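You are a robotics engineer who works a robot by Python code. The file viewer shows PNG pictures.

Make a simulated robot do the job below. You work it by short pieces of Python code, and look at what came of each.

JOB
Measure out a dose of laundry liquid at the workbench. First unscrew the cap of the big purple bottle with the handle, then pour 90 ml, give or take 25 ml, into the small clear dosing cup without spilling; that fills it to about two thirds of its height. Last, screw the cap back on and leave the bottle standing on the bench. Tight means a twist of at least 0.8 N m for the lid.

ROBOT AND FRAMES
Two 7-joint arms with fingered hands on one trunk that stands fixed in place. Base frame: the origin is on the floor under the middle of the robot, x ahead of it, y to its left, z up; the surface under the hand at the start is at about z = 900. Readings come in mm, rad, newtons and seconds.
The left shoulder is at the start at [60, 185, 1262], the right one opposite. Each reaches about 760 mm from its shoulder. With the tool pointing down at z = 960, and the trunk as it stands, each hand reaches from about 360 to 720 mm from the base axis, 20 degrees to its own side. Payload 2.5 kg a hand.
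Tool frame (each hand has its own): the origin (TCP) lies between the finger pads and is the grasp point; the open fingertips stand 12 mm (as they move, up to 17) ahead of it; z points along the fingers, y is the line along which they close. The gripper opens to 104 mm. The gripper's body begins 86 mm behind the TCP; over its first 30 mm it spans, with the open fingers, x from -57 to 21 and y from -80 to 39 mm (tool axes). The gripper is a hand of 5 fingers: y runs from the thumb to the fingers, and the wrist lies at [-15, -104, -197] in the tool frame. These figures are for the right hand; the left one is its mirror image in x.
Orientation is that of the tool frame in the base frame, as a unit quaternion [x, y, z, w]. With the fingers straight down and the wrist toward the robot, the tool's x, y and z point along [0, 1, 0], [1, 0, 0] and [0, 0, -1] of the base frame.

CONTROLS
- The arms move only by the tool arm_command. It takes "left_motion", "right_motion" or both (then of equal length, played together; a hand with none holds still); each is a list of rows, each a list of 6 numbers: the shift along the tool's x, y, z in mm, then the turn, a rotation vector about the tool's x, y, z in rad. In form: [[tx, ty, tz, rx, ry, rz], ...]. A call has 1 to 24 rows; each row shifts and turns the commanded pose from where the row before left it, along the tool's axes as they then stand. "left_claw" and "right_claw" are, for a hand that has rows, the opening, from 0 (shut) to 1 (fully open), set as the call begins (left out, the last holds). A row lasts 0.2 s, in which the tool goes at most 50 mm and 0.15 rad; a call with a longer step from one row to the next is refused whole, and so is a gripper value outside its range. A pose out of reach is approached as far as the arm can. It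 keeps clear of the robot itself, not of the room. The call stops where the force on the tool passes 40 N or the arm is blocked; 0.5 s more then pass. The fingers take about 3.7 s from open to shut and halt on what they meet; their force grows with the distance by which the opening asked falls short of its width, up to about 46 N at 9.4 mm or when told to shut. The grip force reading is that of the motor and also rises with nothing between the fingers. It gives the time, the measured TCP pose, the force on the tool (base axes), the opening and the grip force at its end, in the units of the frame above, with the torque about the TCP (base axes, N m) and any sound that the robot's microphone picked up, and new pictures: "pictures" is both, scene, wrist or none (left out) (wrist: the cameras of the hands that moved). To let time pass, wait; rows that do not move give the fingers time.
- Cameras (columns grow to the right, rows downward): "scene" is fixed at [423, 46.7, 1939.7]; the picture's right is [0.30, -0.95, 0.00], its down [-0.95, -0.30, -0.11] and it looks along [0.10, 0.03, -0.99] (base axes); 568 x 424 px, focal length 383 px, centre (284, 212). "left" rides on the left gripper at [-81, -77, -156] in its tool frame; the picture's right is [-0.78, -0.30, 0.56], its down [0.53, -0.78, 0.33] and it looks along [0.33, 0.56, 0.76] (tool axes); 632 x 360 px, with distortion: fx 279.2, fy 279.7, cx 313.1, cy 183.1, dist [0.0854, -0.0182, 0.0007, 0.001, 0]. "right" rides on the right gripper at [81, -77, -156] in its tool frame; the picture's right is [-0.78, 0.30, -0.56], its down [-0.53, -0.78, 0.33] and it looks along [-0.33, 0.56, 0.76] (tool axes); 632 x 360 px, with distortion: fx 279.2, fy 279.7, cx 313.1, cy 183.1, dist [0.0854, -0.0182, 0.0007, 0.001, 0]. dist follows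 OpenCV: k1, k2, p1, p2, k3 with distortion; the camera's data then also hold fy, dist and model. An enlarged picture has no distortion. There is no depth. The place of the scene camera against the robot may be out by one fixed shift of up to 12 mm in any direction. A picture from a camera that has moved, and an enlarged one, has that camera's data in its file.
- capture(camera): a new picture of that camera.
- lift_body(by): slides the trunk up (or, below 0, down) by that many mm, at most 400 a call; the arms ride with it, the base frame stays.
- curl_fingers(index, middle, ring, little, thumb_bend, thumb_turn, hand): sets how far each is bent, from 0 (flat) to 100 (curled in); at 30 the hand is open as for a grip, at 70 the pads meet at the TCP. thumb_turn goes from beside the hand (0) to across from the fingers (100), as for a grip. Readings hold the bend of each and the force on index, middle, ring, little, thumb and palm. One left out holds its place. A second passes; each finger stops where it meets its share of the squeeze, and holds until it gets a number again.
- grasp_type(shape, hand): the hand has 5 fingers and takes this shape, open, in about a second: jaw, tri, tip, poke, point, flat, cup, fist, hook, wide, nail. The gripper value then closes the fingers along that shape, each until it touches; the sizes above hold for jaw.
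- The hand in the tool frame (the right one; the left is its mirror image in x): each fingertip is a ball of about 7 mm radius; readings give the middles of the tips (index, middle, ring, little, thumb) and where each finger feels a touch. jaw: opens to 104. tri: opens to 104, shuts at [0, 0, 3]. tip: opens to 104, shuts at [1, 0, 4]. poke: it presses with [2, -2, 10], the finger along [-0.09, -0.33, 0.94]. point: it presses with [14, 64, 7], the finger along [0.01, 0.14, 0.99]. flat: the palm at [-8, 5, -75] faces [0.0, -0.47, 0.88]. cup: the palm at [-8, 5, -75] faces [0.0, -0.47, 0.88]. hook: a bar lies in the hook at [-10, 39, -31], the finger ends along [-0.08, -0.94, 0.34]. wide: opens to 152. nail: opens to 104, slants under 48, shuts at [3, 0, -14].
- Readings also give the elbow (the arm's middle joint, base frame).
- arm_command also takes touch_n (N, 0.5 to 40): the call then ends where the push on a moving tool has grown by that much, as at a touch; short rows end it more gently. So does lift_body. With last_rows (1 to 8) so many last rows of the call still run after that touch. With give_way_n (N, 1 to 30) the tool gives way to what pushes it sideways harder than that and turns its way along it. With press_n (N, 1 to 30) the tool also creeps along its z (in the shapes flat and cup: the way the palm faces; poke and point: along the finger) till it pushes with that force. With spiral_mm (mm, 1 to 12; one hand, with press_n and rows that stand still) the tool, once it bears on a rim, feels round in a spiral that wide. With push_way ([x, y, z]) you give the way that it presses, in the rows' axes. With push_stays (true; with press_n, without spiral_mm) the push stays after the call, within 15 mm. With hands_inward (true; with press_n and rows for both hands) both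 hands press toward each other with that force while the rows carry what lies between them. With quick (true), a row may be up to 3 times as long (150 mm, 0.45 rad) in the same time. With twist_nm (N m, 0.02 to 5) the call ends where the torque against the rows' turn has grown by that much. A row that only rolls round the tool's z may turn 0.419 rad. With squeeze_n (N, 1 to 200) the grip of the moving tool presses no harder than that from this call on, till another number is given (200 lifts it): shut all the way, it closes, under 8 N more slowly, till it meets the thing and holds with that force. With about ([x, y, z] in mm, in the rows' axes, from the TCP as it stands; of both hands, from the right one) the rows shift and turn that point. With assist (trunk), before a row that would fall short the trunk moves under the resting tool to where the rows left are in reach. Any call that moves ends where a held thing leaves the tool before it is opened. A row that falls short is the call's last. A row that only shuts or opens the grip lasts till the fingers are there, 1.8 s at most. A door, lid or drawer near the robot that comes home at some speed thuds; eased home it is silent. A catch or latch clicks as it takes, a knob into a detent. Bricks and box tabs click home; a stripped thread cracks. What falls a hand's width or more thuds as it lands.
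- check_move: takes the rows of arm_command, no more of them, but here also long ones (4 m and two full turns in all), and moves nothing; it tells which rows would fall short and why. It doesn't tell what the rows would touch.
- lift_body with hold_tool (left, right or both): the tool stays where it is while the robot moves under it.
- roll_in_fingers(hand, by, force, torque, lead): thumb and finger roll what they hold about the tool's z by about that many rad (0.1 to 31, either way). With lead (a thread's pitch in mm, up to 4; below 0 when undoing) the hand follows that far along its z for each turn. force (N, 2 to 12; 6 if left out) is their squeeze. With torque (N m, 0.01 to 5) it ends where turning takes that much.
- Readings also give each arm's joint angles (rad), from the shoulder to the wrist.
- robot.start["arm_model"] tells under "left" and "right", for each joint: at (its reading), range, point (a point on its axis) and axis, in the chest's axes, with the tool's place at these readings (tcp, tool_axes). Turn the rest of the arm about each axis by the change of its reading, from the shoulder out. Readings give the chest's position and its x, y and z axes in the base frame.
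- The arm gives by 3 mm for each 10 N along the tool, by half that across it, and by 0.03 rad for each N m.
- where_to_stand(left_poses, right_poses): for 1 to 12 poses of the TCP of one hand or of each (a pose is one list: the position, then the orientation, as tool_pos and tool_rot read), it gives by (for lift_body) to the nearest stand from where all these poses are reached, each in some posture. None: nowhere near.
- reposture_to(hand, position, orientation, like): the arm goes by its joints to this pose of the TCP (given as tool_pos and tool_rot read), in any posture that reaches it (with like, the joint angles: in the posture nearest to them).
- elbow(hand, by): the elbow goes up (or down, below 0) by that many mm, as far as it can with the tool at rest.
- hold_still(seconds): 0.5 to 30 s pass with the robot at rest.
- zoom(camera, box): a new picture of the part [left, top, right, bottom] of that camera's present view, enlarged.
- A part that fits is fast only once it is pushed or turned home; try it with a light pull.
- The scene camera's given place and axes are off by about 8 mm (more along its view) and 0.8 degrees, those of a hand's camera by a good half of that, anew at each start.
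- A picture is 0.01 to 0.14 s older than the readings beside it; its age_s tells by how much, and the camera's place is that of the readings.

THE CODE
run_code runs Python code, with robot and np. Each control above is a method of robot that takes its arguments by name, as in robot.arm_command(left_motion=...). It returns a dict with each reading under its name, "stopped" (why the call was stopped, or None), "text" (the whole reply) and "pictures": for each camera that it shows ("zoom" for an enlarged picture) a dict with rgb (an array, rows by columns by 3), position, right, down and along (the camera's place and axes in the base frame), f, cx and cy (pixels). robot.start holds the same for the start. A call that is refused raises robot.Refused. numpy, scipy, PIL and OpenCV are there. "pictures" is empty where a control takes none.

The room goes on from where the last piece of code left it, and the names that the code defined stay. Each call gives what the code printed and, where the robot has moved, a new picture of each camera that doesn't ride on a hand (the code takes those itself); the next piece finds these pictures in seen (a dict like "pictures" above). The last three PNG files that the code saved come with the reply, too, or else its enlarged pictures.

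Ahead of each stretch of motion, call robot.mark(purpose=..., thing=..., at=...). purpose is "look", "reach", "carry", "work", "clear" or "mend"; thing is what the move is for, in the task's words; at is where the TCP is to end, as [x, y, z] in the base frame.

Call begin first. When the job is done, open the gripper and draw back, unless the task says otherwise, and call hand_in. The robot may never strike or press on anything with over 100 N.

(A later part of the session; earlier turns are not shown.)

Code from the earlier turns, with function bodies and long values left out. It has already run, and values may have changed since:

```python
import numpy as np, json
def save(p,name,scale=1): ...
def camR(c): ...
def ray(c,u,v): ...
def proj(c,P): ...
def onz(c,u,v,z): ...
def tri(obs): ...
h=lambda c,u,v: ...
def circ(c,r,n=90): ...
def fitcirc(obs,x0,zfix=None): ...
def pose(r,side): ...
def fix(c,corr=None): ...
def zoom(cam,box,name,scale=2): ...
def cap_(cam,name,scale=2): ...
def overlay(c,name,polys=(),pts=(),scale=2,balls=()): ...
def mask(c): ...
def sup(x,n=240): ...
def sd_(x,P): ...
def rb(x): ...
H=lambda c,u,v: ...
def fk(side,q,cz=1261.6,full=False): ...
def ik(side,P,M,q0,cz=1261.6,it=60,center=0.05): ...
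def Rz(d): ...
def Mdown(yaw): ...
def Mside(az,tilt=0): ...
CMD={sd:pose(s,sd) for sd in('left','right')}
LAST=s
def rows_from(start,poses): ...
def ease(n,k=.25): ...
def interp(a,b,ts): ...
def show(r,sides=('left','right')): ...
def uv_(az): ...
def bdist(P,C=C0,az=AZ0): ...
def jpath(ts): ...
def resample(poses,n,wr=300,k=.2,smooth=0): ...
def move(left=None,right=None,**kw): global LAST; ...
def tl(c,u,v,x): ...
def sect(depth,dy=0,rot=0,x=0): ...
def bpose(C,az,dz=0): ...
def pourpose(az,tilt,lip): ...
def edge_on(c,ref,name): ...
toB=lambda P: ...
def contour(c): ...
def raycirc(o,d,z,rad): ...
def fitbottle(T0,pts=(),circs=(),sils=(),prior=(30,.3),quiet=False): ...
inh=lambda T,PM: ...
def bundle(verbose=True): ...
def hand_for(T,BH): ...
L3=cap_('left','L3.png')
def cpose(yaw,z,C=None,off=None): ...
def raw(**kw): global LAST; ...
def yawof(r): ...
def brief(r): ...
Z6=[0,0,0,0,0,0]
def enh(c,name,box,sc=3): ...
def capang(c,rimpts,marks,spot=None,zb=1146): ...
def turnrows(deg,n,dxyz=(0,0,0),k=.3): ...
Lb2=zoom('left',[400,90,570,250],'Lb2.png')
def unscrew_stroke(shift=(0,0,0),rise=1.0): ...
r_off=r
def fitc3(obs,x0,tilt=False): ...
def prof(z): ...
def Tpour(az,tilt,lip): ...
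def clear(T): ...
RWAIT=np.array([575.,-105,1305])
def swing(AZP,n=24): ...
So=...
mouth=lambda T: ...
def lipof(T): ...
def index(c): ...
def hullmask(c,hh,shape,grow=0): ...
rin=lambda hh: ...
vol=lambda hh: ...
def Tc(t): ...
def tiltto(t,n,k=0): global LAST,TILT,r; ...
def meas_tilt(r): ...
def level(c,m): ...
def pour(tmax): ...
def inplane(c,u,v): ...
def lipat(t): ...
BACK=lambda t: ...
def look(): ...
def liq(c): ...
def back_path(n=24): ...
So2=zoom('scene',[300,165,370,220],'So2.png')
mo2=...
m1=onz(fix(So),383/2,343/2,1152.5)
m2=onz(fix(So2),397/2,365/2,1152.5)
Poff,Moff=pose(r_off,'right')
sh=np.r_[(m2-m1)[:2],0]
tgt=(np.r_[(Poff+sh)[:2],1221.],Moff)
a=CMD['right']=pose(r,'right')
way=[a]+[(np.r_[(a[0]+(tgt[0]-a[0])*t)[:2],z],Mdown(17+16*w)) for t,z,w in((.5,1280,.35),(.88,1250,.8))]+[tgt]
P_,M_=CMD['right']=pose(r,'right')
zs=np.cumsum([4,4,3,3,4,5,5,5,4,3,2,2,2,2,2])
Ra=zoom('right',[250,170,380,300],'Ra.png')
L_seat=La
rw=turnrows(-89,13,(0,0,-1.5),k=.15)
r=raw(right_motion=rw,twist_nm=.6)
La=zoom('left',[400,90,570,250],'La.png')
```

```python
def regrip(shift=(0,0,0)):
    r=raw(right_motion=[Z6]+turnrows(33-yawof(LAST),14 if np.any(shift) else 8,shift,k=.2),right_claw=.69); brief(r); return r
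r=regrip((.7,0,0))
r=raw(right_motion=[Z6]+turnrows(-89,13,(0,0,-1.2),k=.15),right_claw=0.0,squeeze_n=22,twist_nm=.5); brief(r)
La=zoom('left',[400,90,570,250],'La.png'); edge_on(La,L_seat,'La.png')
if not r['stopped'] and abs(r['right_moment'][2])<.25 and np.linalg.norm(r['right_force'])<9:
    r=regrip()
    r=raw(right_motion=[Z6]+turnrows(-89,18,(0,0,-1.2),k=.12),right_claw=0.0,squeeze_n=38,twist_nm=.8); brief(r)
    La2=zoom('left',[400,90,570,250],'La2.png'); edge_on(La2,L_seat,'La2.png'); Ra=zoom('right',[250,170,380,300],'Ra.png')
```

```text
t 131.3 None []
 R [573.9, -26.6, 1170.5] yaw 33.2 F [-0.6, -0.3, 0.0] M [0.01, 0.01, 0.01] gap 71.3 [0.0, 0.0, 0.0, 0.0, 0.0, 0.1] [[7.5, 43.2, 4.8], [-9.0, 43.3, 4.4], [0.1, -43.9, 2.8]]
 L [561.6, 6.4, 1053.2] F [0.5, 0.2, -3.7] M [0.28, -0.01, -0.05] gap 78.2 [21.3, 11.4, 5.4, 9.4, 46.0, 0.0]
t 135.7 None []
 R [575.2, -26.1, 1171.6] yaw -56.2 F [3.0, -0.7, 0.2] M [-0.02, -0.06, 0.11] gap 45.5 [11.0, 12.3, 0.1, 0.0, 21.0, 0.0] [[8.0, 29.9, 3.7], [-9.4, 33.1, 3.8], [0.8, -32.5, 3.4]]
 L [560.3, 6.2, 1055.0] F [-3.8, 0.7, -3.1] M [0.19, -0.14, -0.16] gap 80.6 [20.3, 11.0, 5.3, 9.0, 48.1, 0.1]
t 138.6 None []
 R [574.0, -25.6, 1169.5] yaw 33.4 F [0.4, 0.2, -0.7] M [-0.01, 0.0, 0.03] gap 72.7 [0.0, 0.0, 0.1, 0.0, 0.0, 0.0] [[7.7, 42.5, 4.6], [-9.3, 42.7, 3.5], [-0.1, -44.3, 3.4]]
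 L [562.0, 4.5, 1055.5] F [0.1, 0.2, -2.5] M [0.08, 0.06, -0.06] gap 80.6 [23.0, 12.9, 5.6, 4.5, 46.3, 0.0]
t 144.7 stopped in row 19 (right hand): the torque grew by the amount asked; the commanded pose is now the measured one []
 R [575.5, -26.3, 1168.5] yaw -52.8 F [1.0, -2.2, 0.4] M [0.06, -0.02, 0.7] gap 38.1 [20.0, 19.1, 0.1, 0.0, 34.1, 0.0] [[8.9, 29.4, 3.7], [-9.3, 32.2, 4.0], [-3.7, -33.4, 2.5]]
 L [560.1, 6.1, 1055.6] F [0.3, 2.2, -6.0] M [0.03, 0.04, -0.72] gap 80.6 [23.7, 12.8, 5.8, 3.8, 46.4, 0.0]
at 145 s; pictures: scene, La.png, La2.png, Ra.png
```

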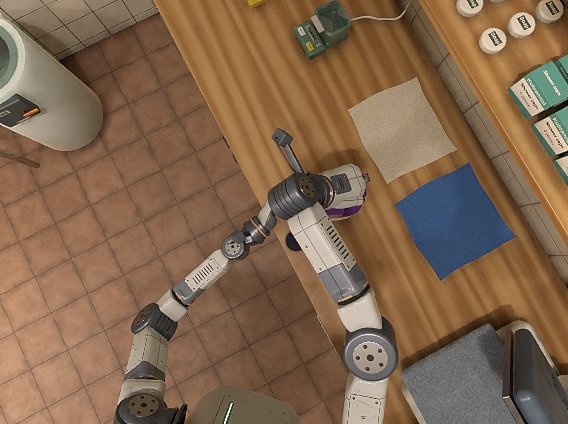

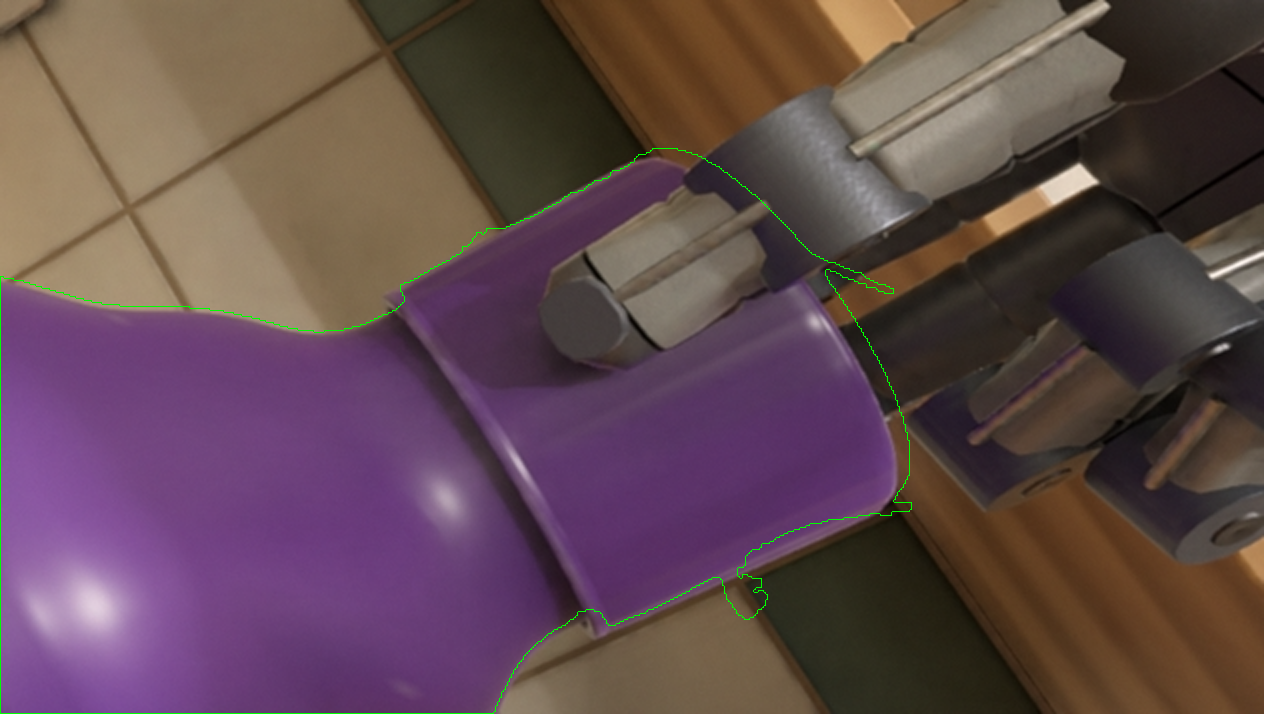

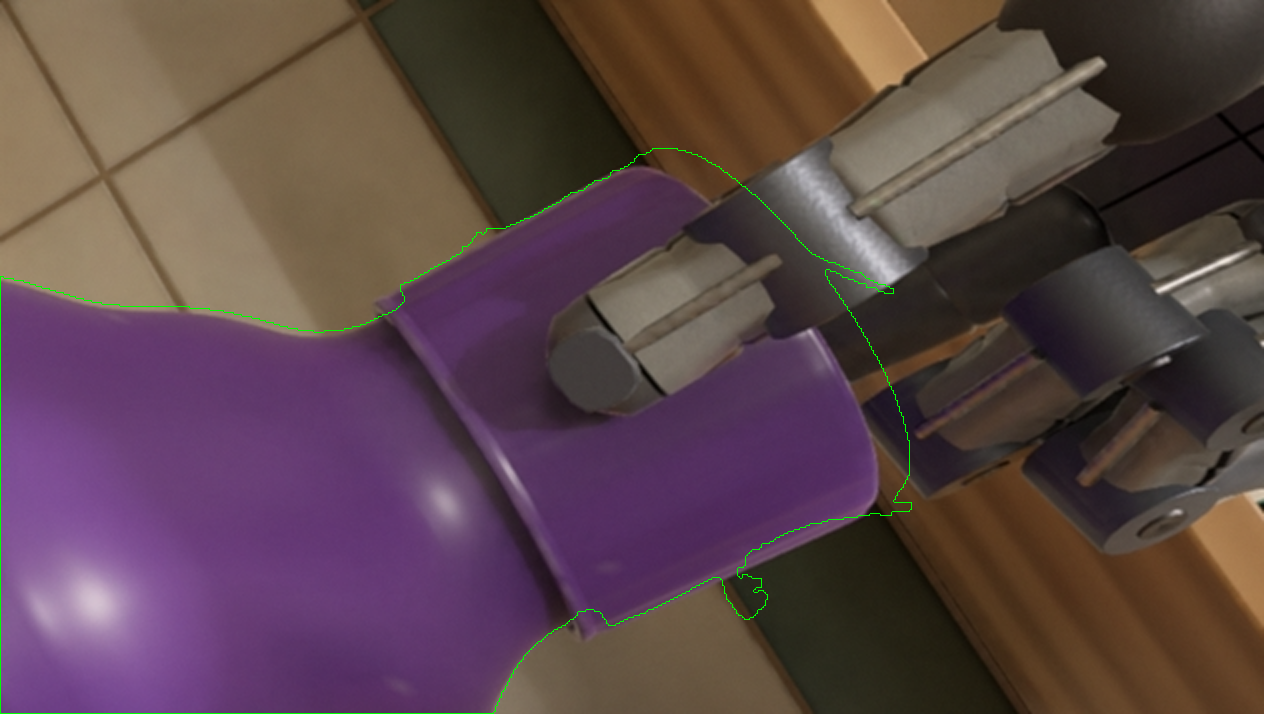

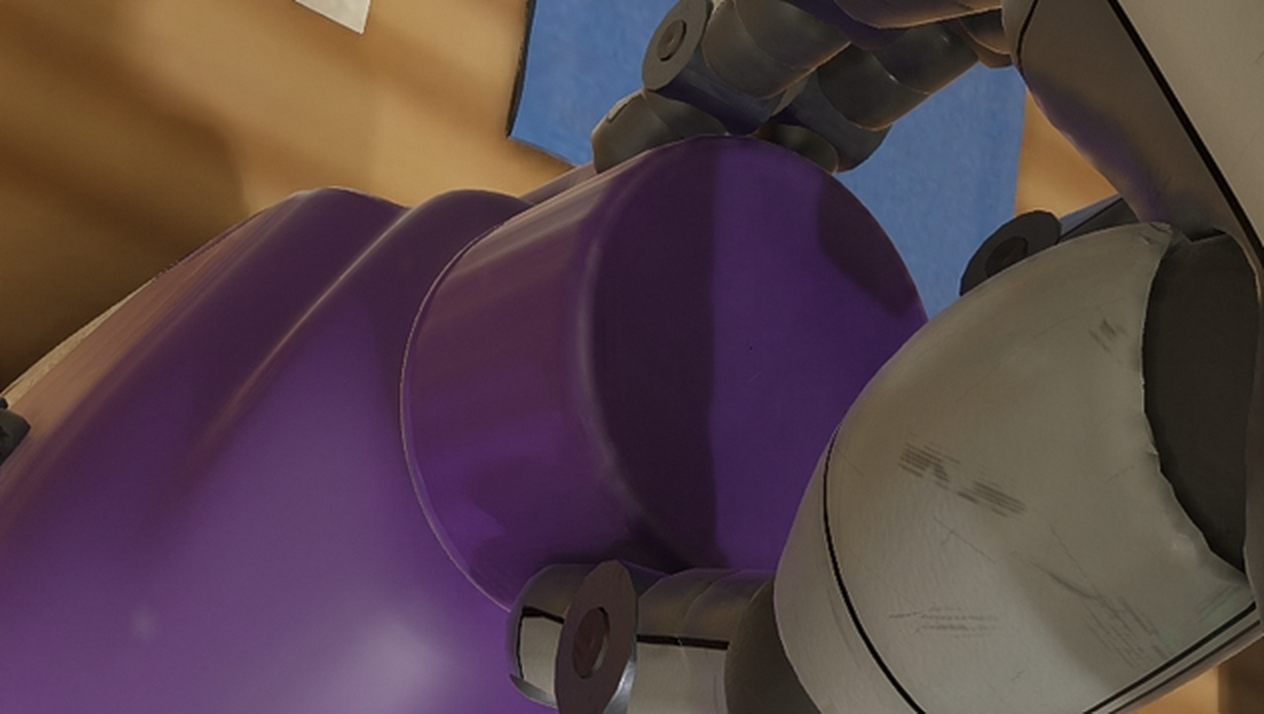

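```python
def snug(dr,dl,n,tw):
    PR_,MR_=CMD['right']; PL_,ML_=CMD['left']; Cc=np.array([574.,-28,0]); ts=ease(n,0)
    rl=rows_from((PL_,ML_),[(Cc+Rz(dl*t)@(PL_-Cc),Rz(dl*t)@ML_) for t in ts])
    return raw(right_motion=turnrows(dr,n,k=0),left_motion=rl,right_claw=0.0,twist_nm=tw)
r=snug(-8,7,8,.62); brief(r); print(r['right_joint angles'],r['left_grasp_force'],r['right_grasp_force'])
La3=zoom('left',[400,90,570,250],'La3.png'); edge_on(La3,La2,'La3.png'); Ra2=zoom('right',[250,170,380,300],'Ra2.png')
```

```text
t 147.1 None []
 R [577.8, -25.8, 1168.9] yaw -59.7 F [1.6, -2.8, 0.2] M [-0.02, -0.04, 1.15] gap 36.8 [20.2, 23.2, 0.0, 0.0, 36.8, 0.1] [[8.6, 27.0, 4.0], [-9.3, 32.2, 4.0], [-3.7, -33.4, 2.5]]
 L [554.8, 3.0, 1055.2] F [-2.3, 2.9, -8.2] M [0.01, -0.08, -1.16] gap 80.7 [23.1, 12.0, 5.6, 4.2, 47.3, 0.0]
[1.84, -0.218, -1.717, 0.546, -1.911, 1.803, -1.454] 46.0 37.9
at 148 s; pictures: scene, La3.png, Ra2.png
```

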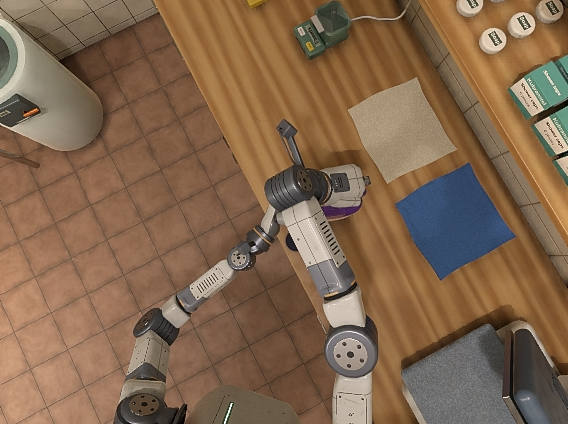

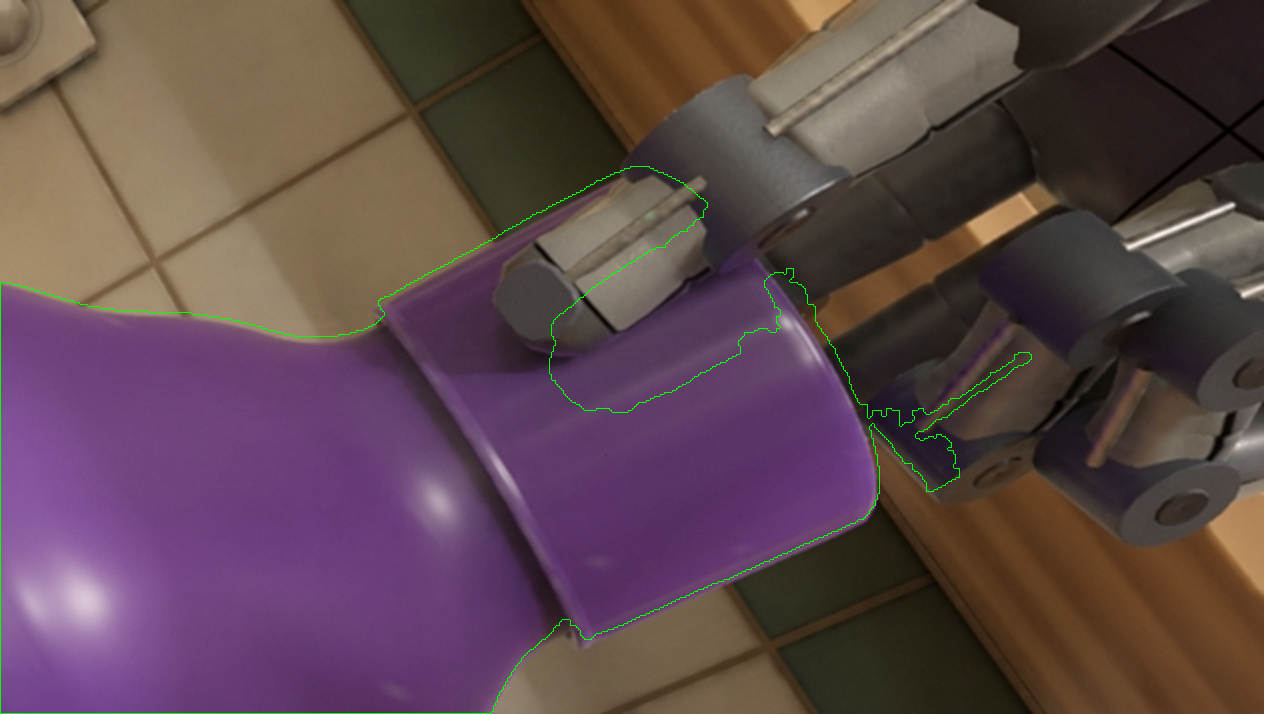

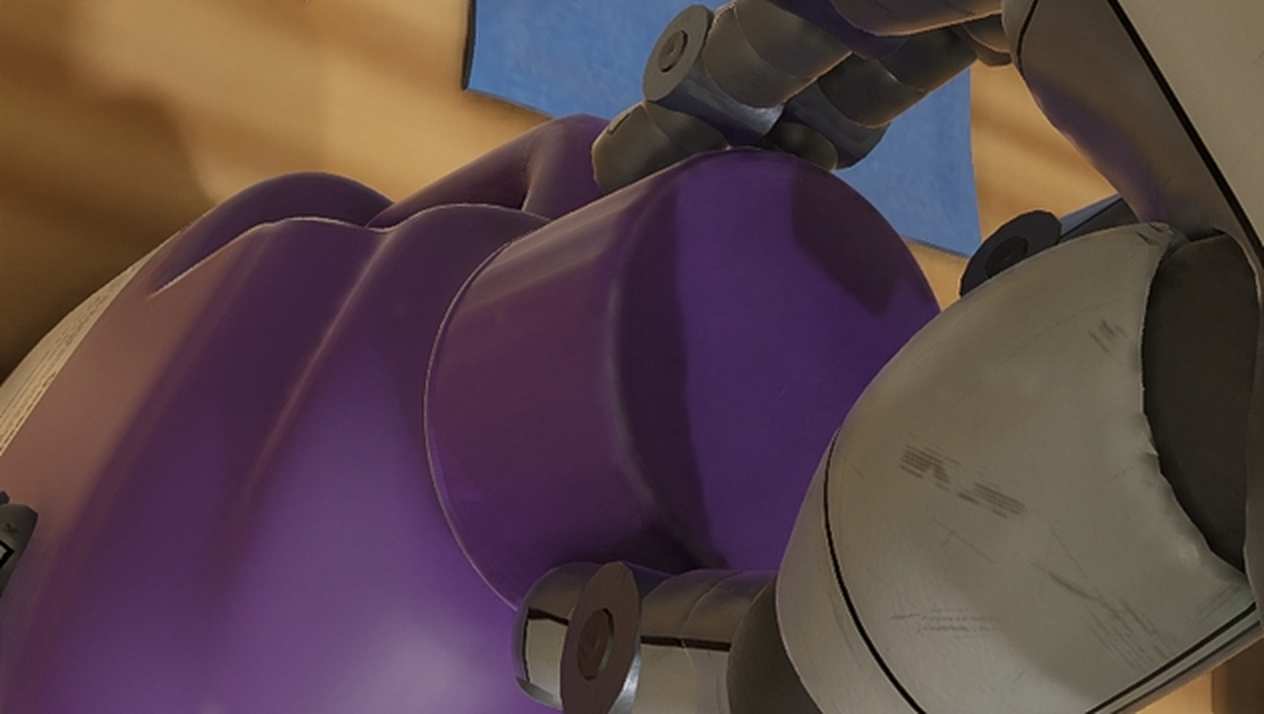

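```python
PL_,ML_=CMD['left']; Cc=np.array([574.,-28,0]); ts=ease(5,0)
rl=rows_from((PL_,ML_),[(Cc+Rz(5*t)@(PL_-Cc),Rz(5*t)@ML_) for t in ts])
r=raw(right_motion=turnrows(-1,5,k=0),left_motion=rl,right_claw=0.0,squeeze_n=200,twist_nm=.35); brief(r)
La4=zoom('left',[400,90,570,250],'La4.png'); edge_on(La4,La3,'La4.png'); Ra2=zoom('right',[250,170,380,300],'Ra2.png')
```

```text
t 149.1 None []
 R [579.0, -30.8, 1170.9] yaw -62.6 F [10.9, -7.3, 1.4] M [0.0, -0.01, 0.18] gap 21.4 [0.2, 12.7, 0.0, 0.1, 0.0, 0.0] [[4.2, -0.5, -4.9], [-10.2, 6.9, -4.4], [16.8, 21.1, -21.8]]
 L [550.9, 4.2, 1060.0] F [-13.3, 9.3, -1.3] M [0.02, -0.5, -0.4] gap 78.1 [23.6, 12.6, 6.3, 1.3, 50.0, 0.0]
at 150 s; pictures: scene, La4.png, Ra2.png
```

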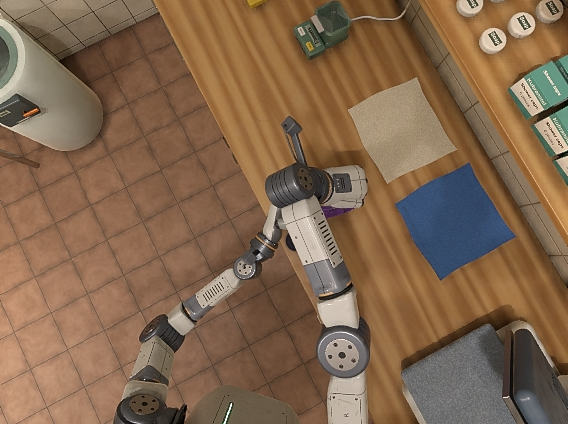

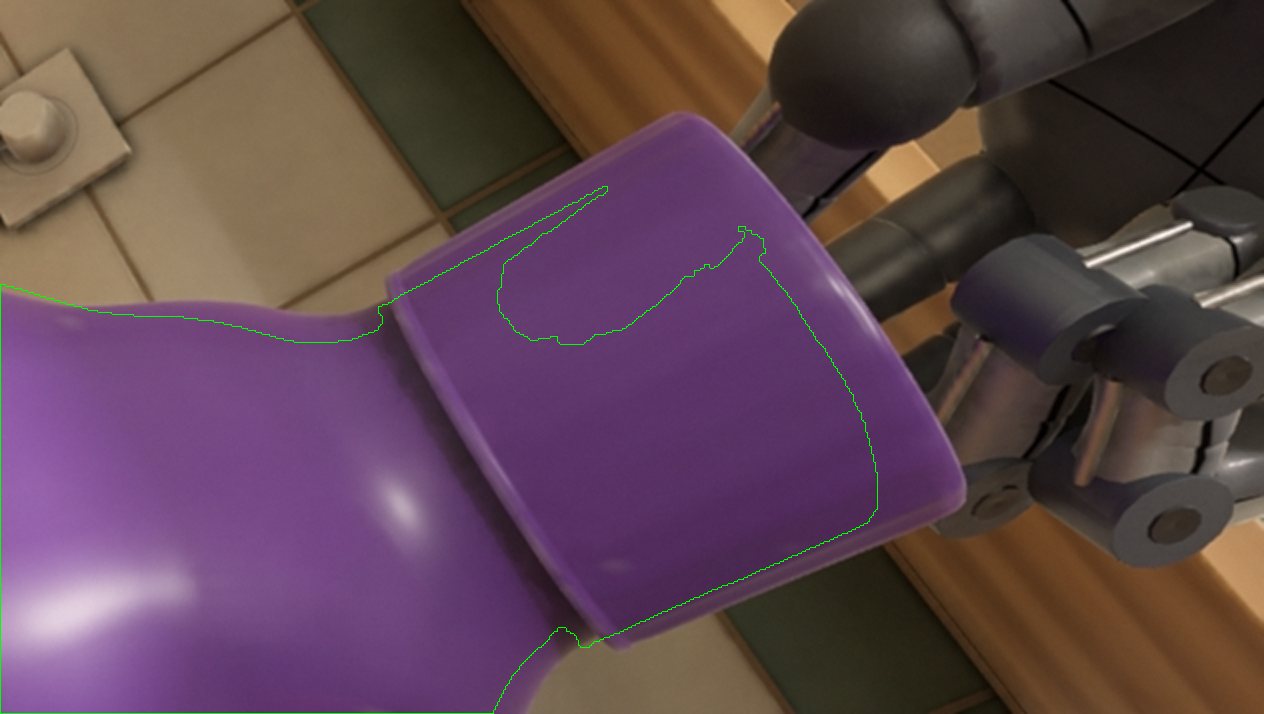

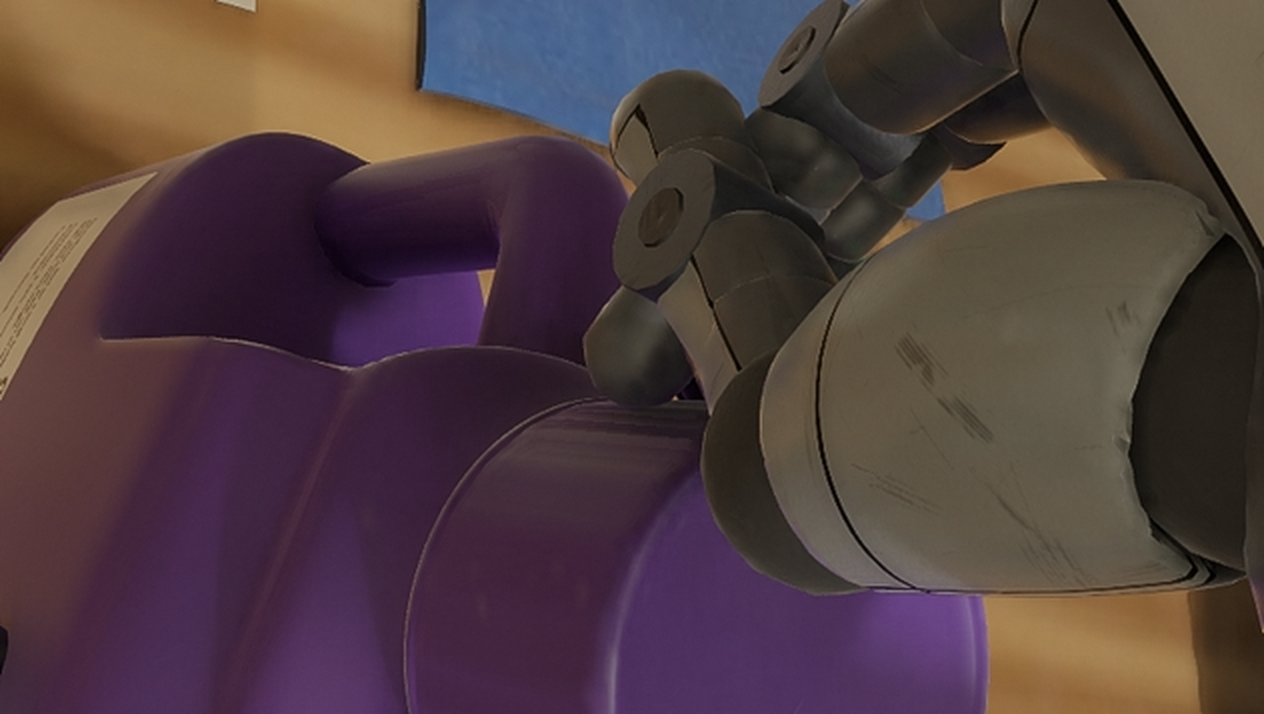

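```python
print(r['text'])
Lm=cap_('left','Lm.png'); edge_on(Lm,L3,'Lm.png'); Rm2=cap_('right','Rm2.png'); Sm=zoom('scene',[230,150,380,280],'Sm.png')
```

```text
clock: 149.1
left_tool_pos: [550.9, 4.2, 1060.0]
left_tool_rot: [0.316, 0.594, -0.352, 0.651]
left_force: [-13.3, 9.3, -1.3]
left_moment: [0.02, -0.5, -0.4]
left_finger_gap: 78.1
left_grasp_force: 45.9
left_shape: jaw
left_bend: [41.0, 39.0, 39.0, 40.0, 41.0, 100.0]
left_finger forces: [23.6, 12.6, 6.3, 1.3, 50.0, 0.0]
left_fingertips: [[-7.5, 44.2, 4.7], [10.3, 48.4, 4.6], [27.1, 48.7, 0.8], [42.5, 47.8, -15.3], [6.3, -49.3, 2.4]]
left_touch: [[-7.3, 41.3, 3.9], [11.5, 43.8, 4.5], [27.9, 43.4, -0.1], [45.0, 42.2, -19.1], [5.8, -45.3, 2.5]]
left_joint angles: [0.251, 0.305, -0.621, 1.667, 2.124, 0.291, -0.126]
left_elbow: [139.7, 252.7, 1012.9]
right_tool_pos: [579.0, -30.8, 1170.9]
right_tool_rot: [0.972, 0.237, 0.007, 0.007]
right_force: [10.9, -7.3, 1.4]
right_moment: [0.0, -0.01, 0.18]
right_finger_gap: 21.4
right_grasp_force: 45.9
right_shape: tri
right_bend: [75.0, 72.0, 100.0, 100.0, 84.0, 93.0]
right_finger forces: [0.2, 12.7, 0.0, 0.1, 0.0, 0.0]
right_fingertips: [[4.2, -0.5, -4.9], [-10.2, 6.9, -4.4], [-25.7, -4.8, -66.2], [-37.1, -6.6, -70.9], [16.8, 21.1, -21.8]]
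right_touch: [-, [-15.4, 1.5, 2.6], -, -, -]
right_joint angles: [1.836, -0.251, -1.728, 0.469, -1.92, 1.812, -1.452]
right_elbow: [308.8, -101.4, 1327.6]
left joints allow a turn about the tool's z of: [0.0, -0.524]
right joints allow a turn about the tool's z of: [0.0, -1.745]
trunk travel left (down, up): [-658.0, 282.0]
chest position: [-0.6, -0.2, 1263.5]
chest axes: [[1.0, 0.0, 0.0002], [0.0, 1.0, -0.0002], [-0.0002, 0.0002, 1.0]]
at 151 s; pictures: Lm.png, Rm2.png, Sm.png
```

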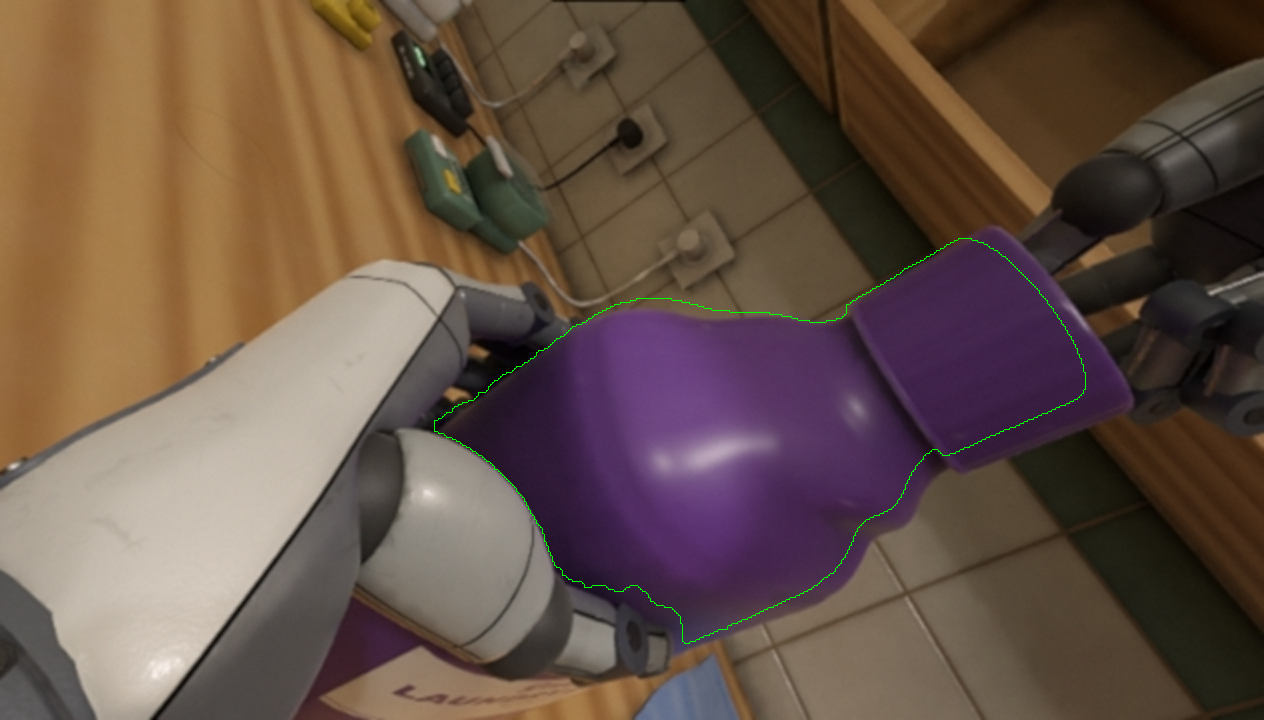

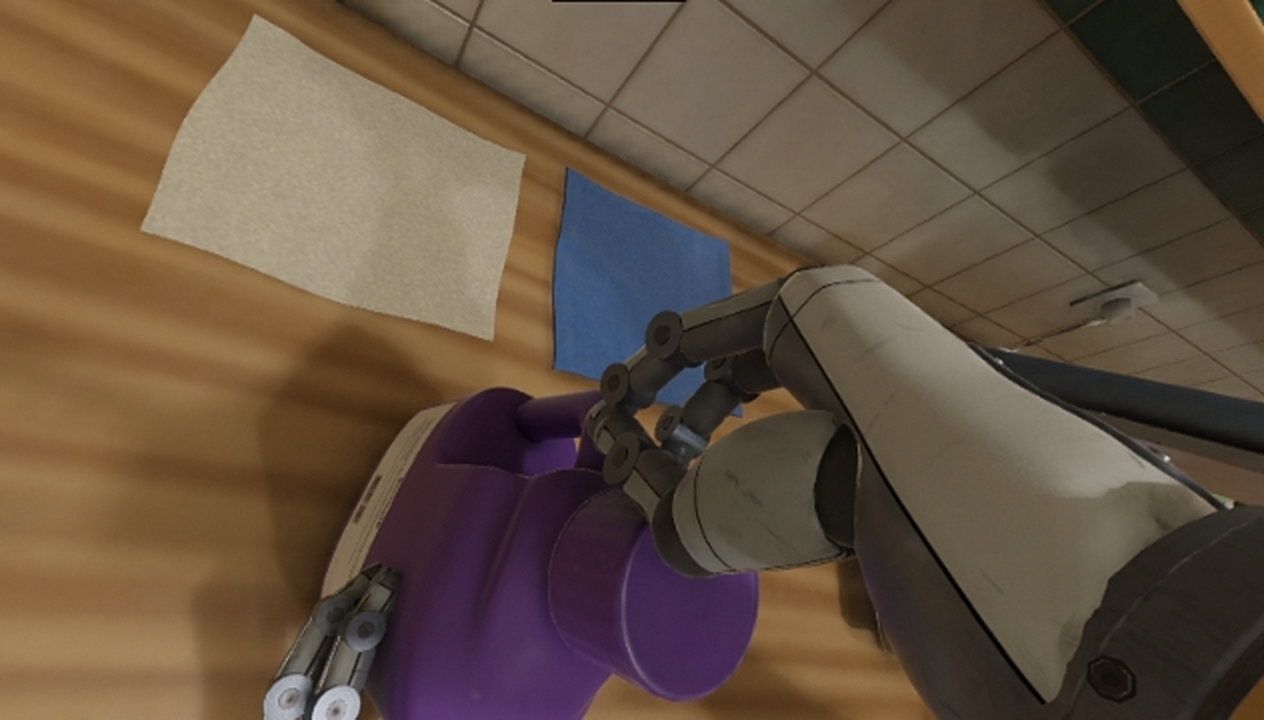

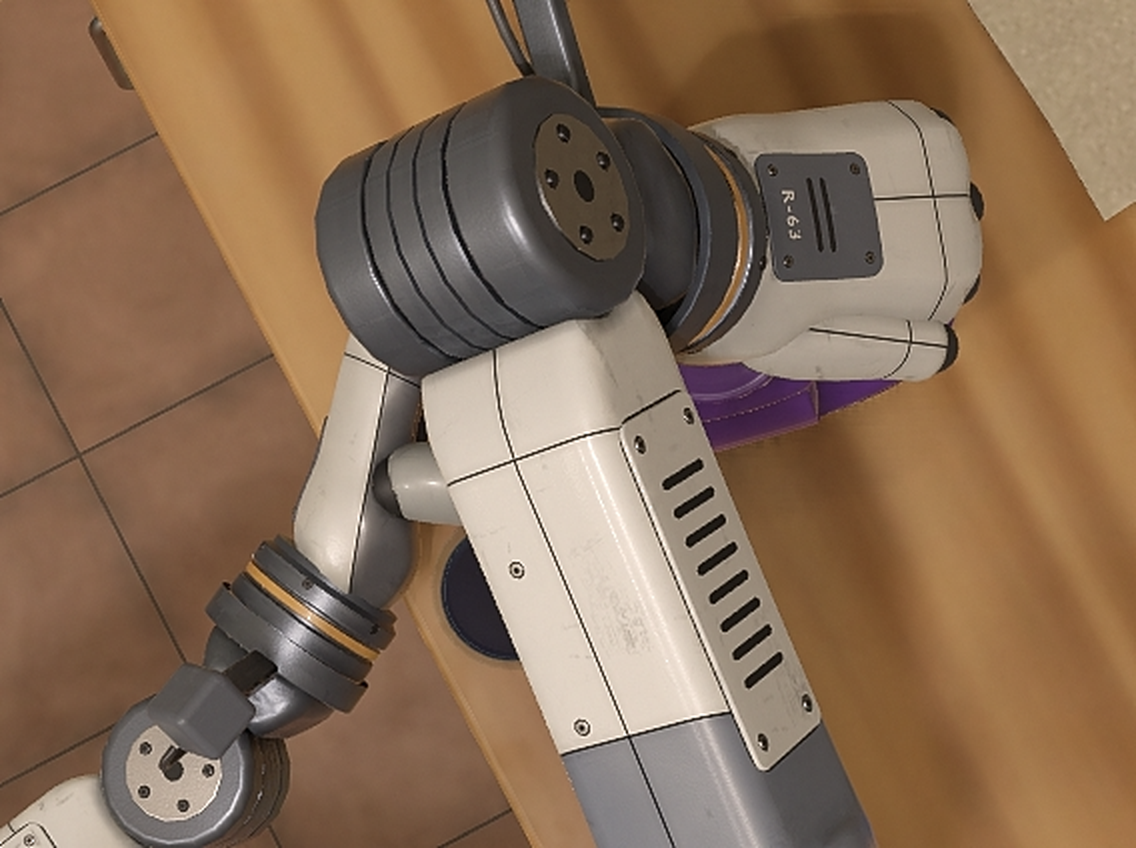

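```python
P_,M_=CMD['right']=pose(r,'right')
robot.mark(purpose='mend',thing='cap of the purple bottle: take the slipped fingers off it',at=(P_+M_@[1,28,-30]).tolist())
rw=[[0,2,-.3,0,0,0],[0,3,-.5,0,0,0],[0,4,-.7,0,0,0],[0,4,-1,0,0,0],[0,4,-1.5,0,0,-.01],[0,4,-3,0,0,-.02],[0,3,-6,0,0,-.04],[0,2,-8,0,0,-.06],[0,2,-9,0,0,-.06]]
t=robot.check_move(right_motion=rw)['text']; print(t)
if t.startswith('every'):
    r=raw(right_motion=rw); brief(r)
    if not r['stopped'] and np.linalg.norm(r['right_force'])<3:
        robot.mark(purpose='clear',thing='cap of the purple bottle',at=RWAIT.tolist())
        a=CMD['right']; way=[a,(a[0]+[0,-8,35],Mdown(-35)),(RWAIT,Mdown(5))]
        r=move(right=resample(way,10,wr=100,k=.3,smooth=1),right_claw=1.0); brief(r)
Lm=cap_('left','Lm.png'); edge_on(Lm,L3,'Lm.png'); Rm2=cap_('right','Rm2.png'); Sm=zoom('scene',[255,130,395,270],'Sm.png')
```

```text
every row is in reach
right fingertips at the last pose, as now bent (base frame): [[607.0, -48.0, 1198.0], [583.0, -57.0, 1202.0], [565.0, -62.0, 1266.0], [555.0, -68.0, 1270.0], [602.0, -46.0, 1206.0]]
t 151.8 stopped in row 2 (right hand): the held thing left the tool; the commanded pose is now the measured one []
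 R [582.4, -36.1, 1172.9] yaw -63.8 F [5.8, -3.4, 0.2] M [-0.02, -0.03, 0.04] gap 5.7 [0.0, 5.9, 0.1, 0.1, 0.0, 0.0] [[9.3, 11.5, 2.7], [-10.2, -5.3, -4.9], [8.2, 8.4, -6.8]]
 L [550.5, 7.7, 1060.6] F [-5.2, 3.3, -8.4] M [0.01, -0.28, -0.14] gap 80.0 [21.5, 12.6, 5.8, 2.9, 46.2, 0.0]
at 152 s; pictures: scene, Lm.png, Rm2.png, Sm.png
```

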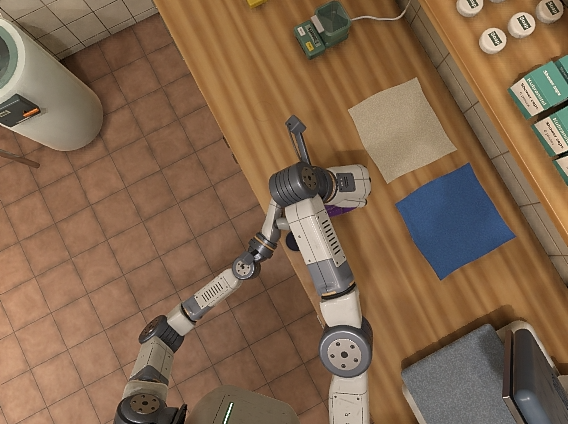

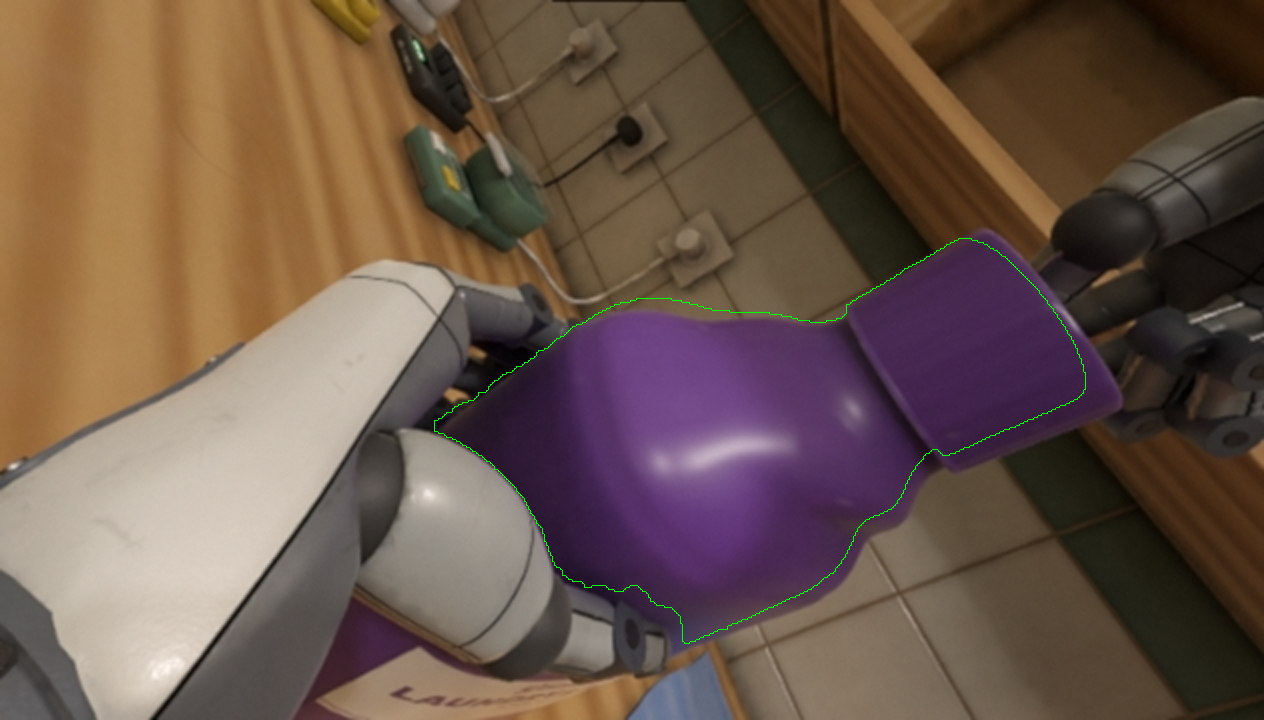

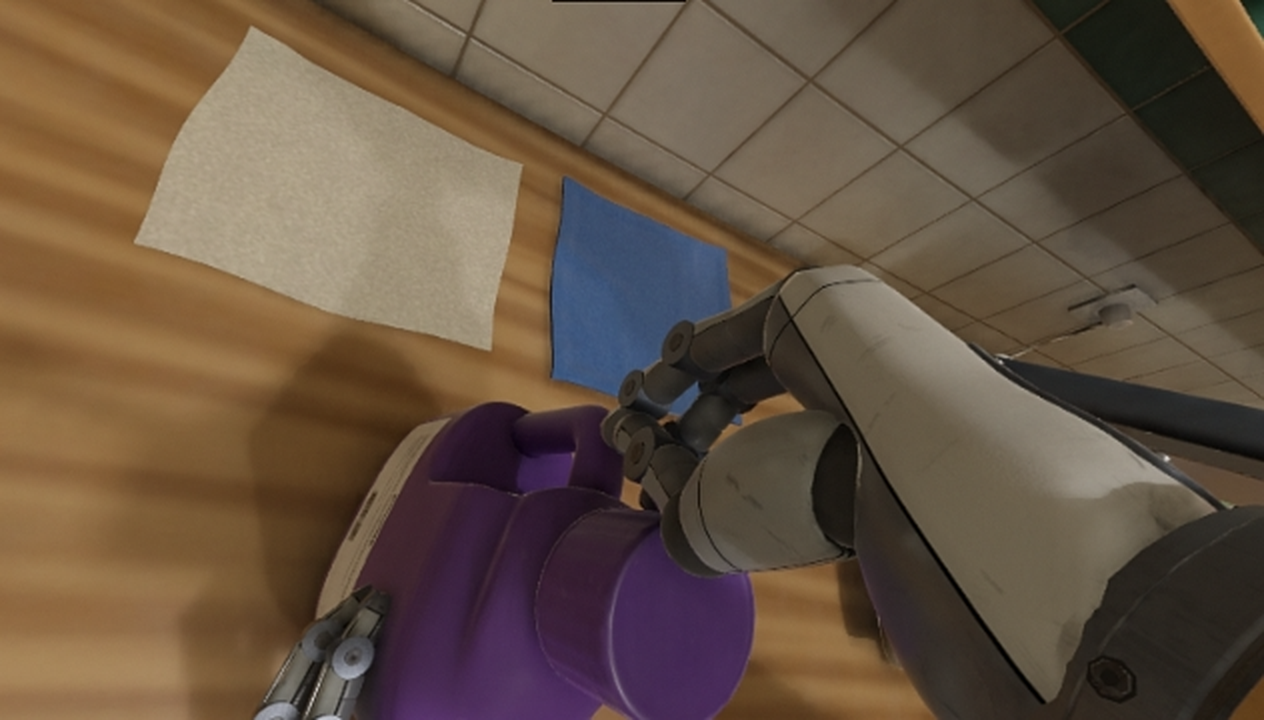

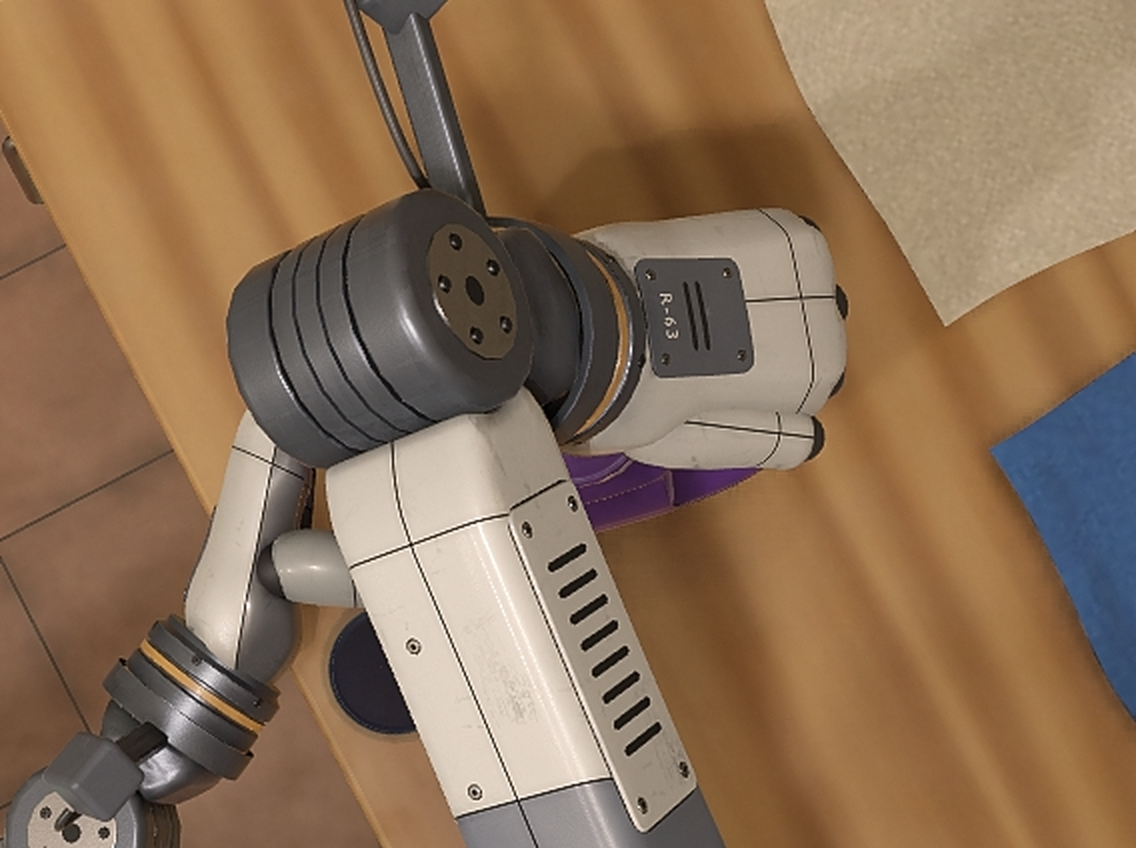

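```python
rw=[[0,3,-.5,0,0,0],[0,4,-1,0,0,-.01],[0,4,-1.5,0,0,-.01],[0,4,-3,0,0,-.02],[0,3,-6,0,0,-.04],[0,2,-8,0,0,-.06],[0,2,-9,0,0,-.06]]
t=robot.check_move(right_motion=rw)['text']; print(t)
if t.startswith('every'):
    r=raw(right_motion=rw); brief(r)
    if not r['stopped'] and np.linalg.norm(r['right_force'])<3:
        robot.mark(purpose='clear',thing='cap of the purple bottle',at=RWAIT.tolist())
        a=CMD['right']; way=[a,(a[0]+[-3,-12,35],Mdown(-32)),(RWAIT,Mdown(5))]
        r=move(right=resample(way,11,wr=100,k=.3,smooth=1),right_claw=1.0); brief(r)
Lm=cap_('left','Lm.png'); edge_on(Lm,L3,'Lm.png'); Rm2=zoom('right',[40,130,270,320],'Rm2.png'); Sm=zoom('scene',[255,130,395,270],'Sm.png')
```

```text
every row is in reach
right fingertips at the last pose, as now bent (base frame): [[605.0, -57.0, 1201.0], [579.0, -55.0, 1208.0], [566.0, -65.0, 1269.0], [556.0, -71.0, 1274.0], [601.0, -55.0, 1210.0]]
t 153.8 None []
 R [590.5, -53.4, 1202.7] yaw -51.7 F [0.1, -1.0, 0.1] M [-0.02, 0.02, -0.01] gap 0.0 [0.0, 0.1, 0.0, 0.0, 0.0, 0.0] [[6.3, 0.8, 0.7], [-10.6, -11.8, -6.8], [1.4, 15.2, -8.5]]
 L [552.0, 6.8, 1058.9] F [-0.1, 0.0, -10.0] M [0.36, 0.23, -0.01] gap 79.4 [21.0, 10.8, 5.3, 8.8, 44.6, 0.0]
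right off by [-0.2 -0.9  1. ] [-0.     0.003 -0.004]
t 156.5 None []
 R [574.8, -105.9, 1306.0] yaw 4.8 F [-0.1, -0.7, 0.1] M [0.03, -0.01, -0.01] gap 100.9 [0.1, 0.0, 0.0, 0.0, 0.1, 0.0] [[9.2, 57.4, 2.8], [-8.1, 60.1, 2.5], [-0.1, -60.6, 1.5]]
 L [551.9, 6.8, 1059.2] F [0.6, 0.1, -9.0] M [0.28, 0.22, 0.01] gap 78.6 [22.1, 11.7, 6.3, 9.1, 48.0, 0.1]
at 157 s; pictures: scene, Lm.png, Rm2.png, Sm.png
```

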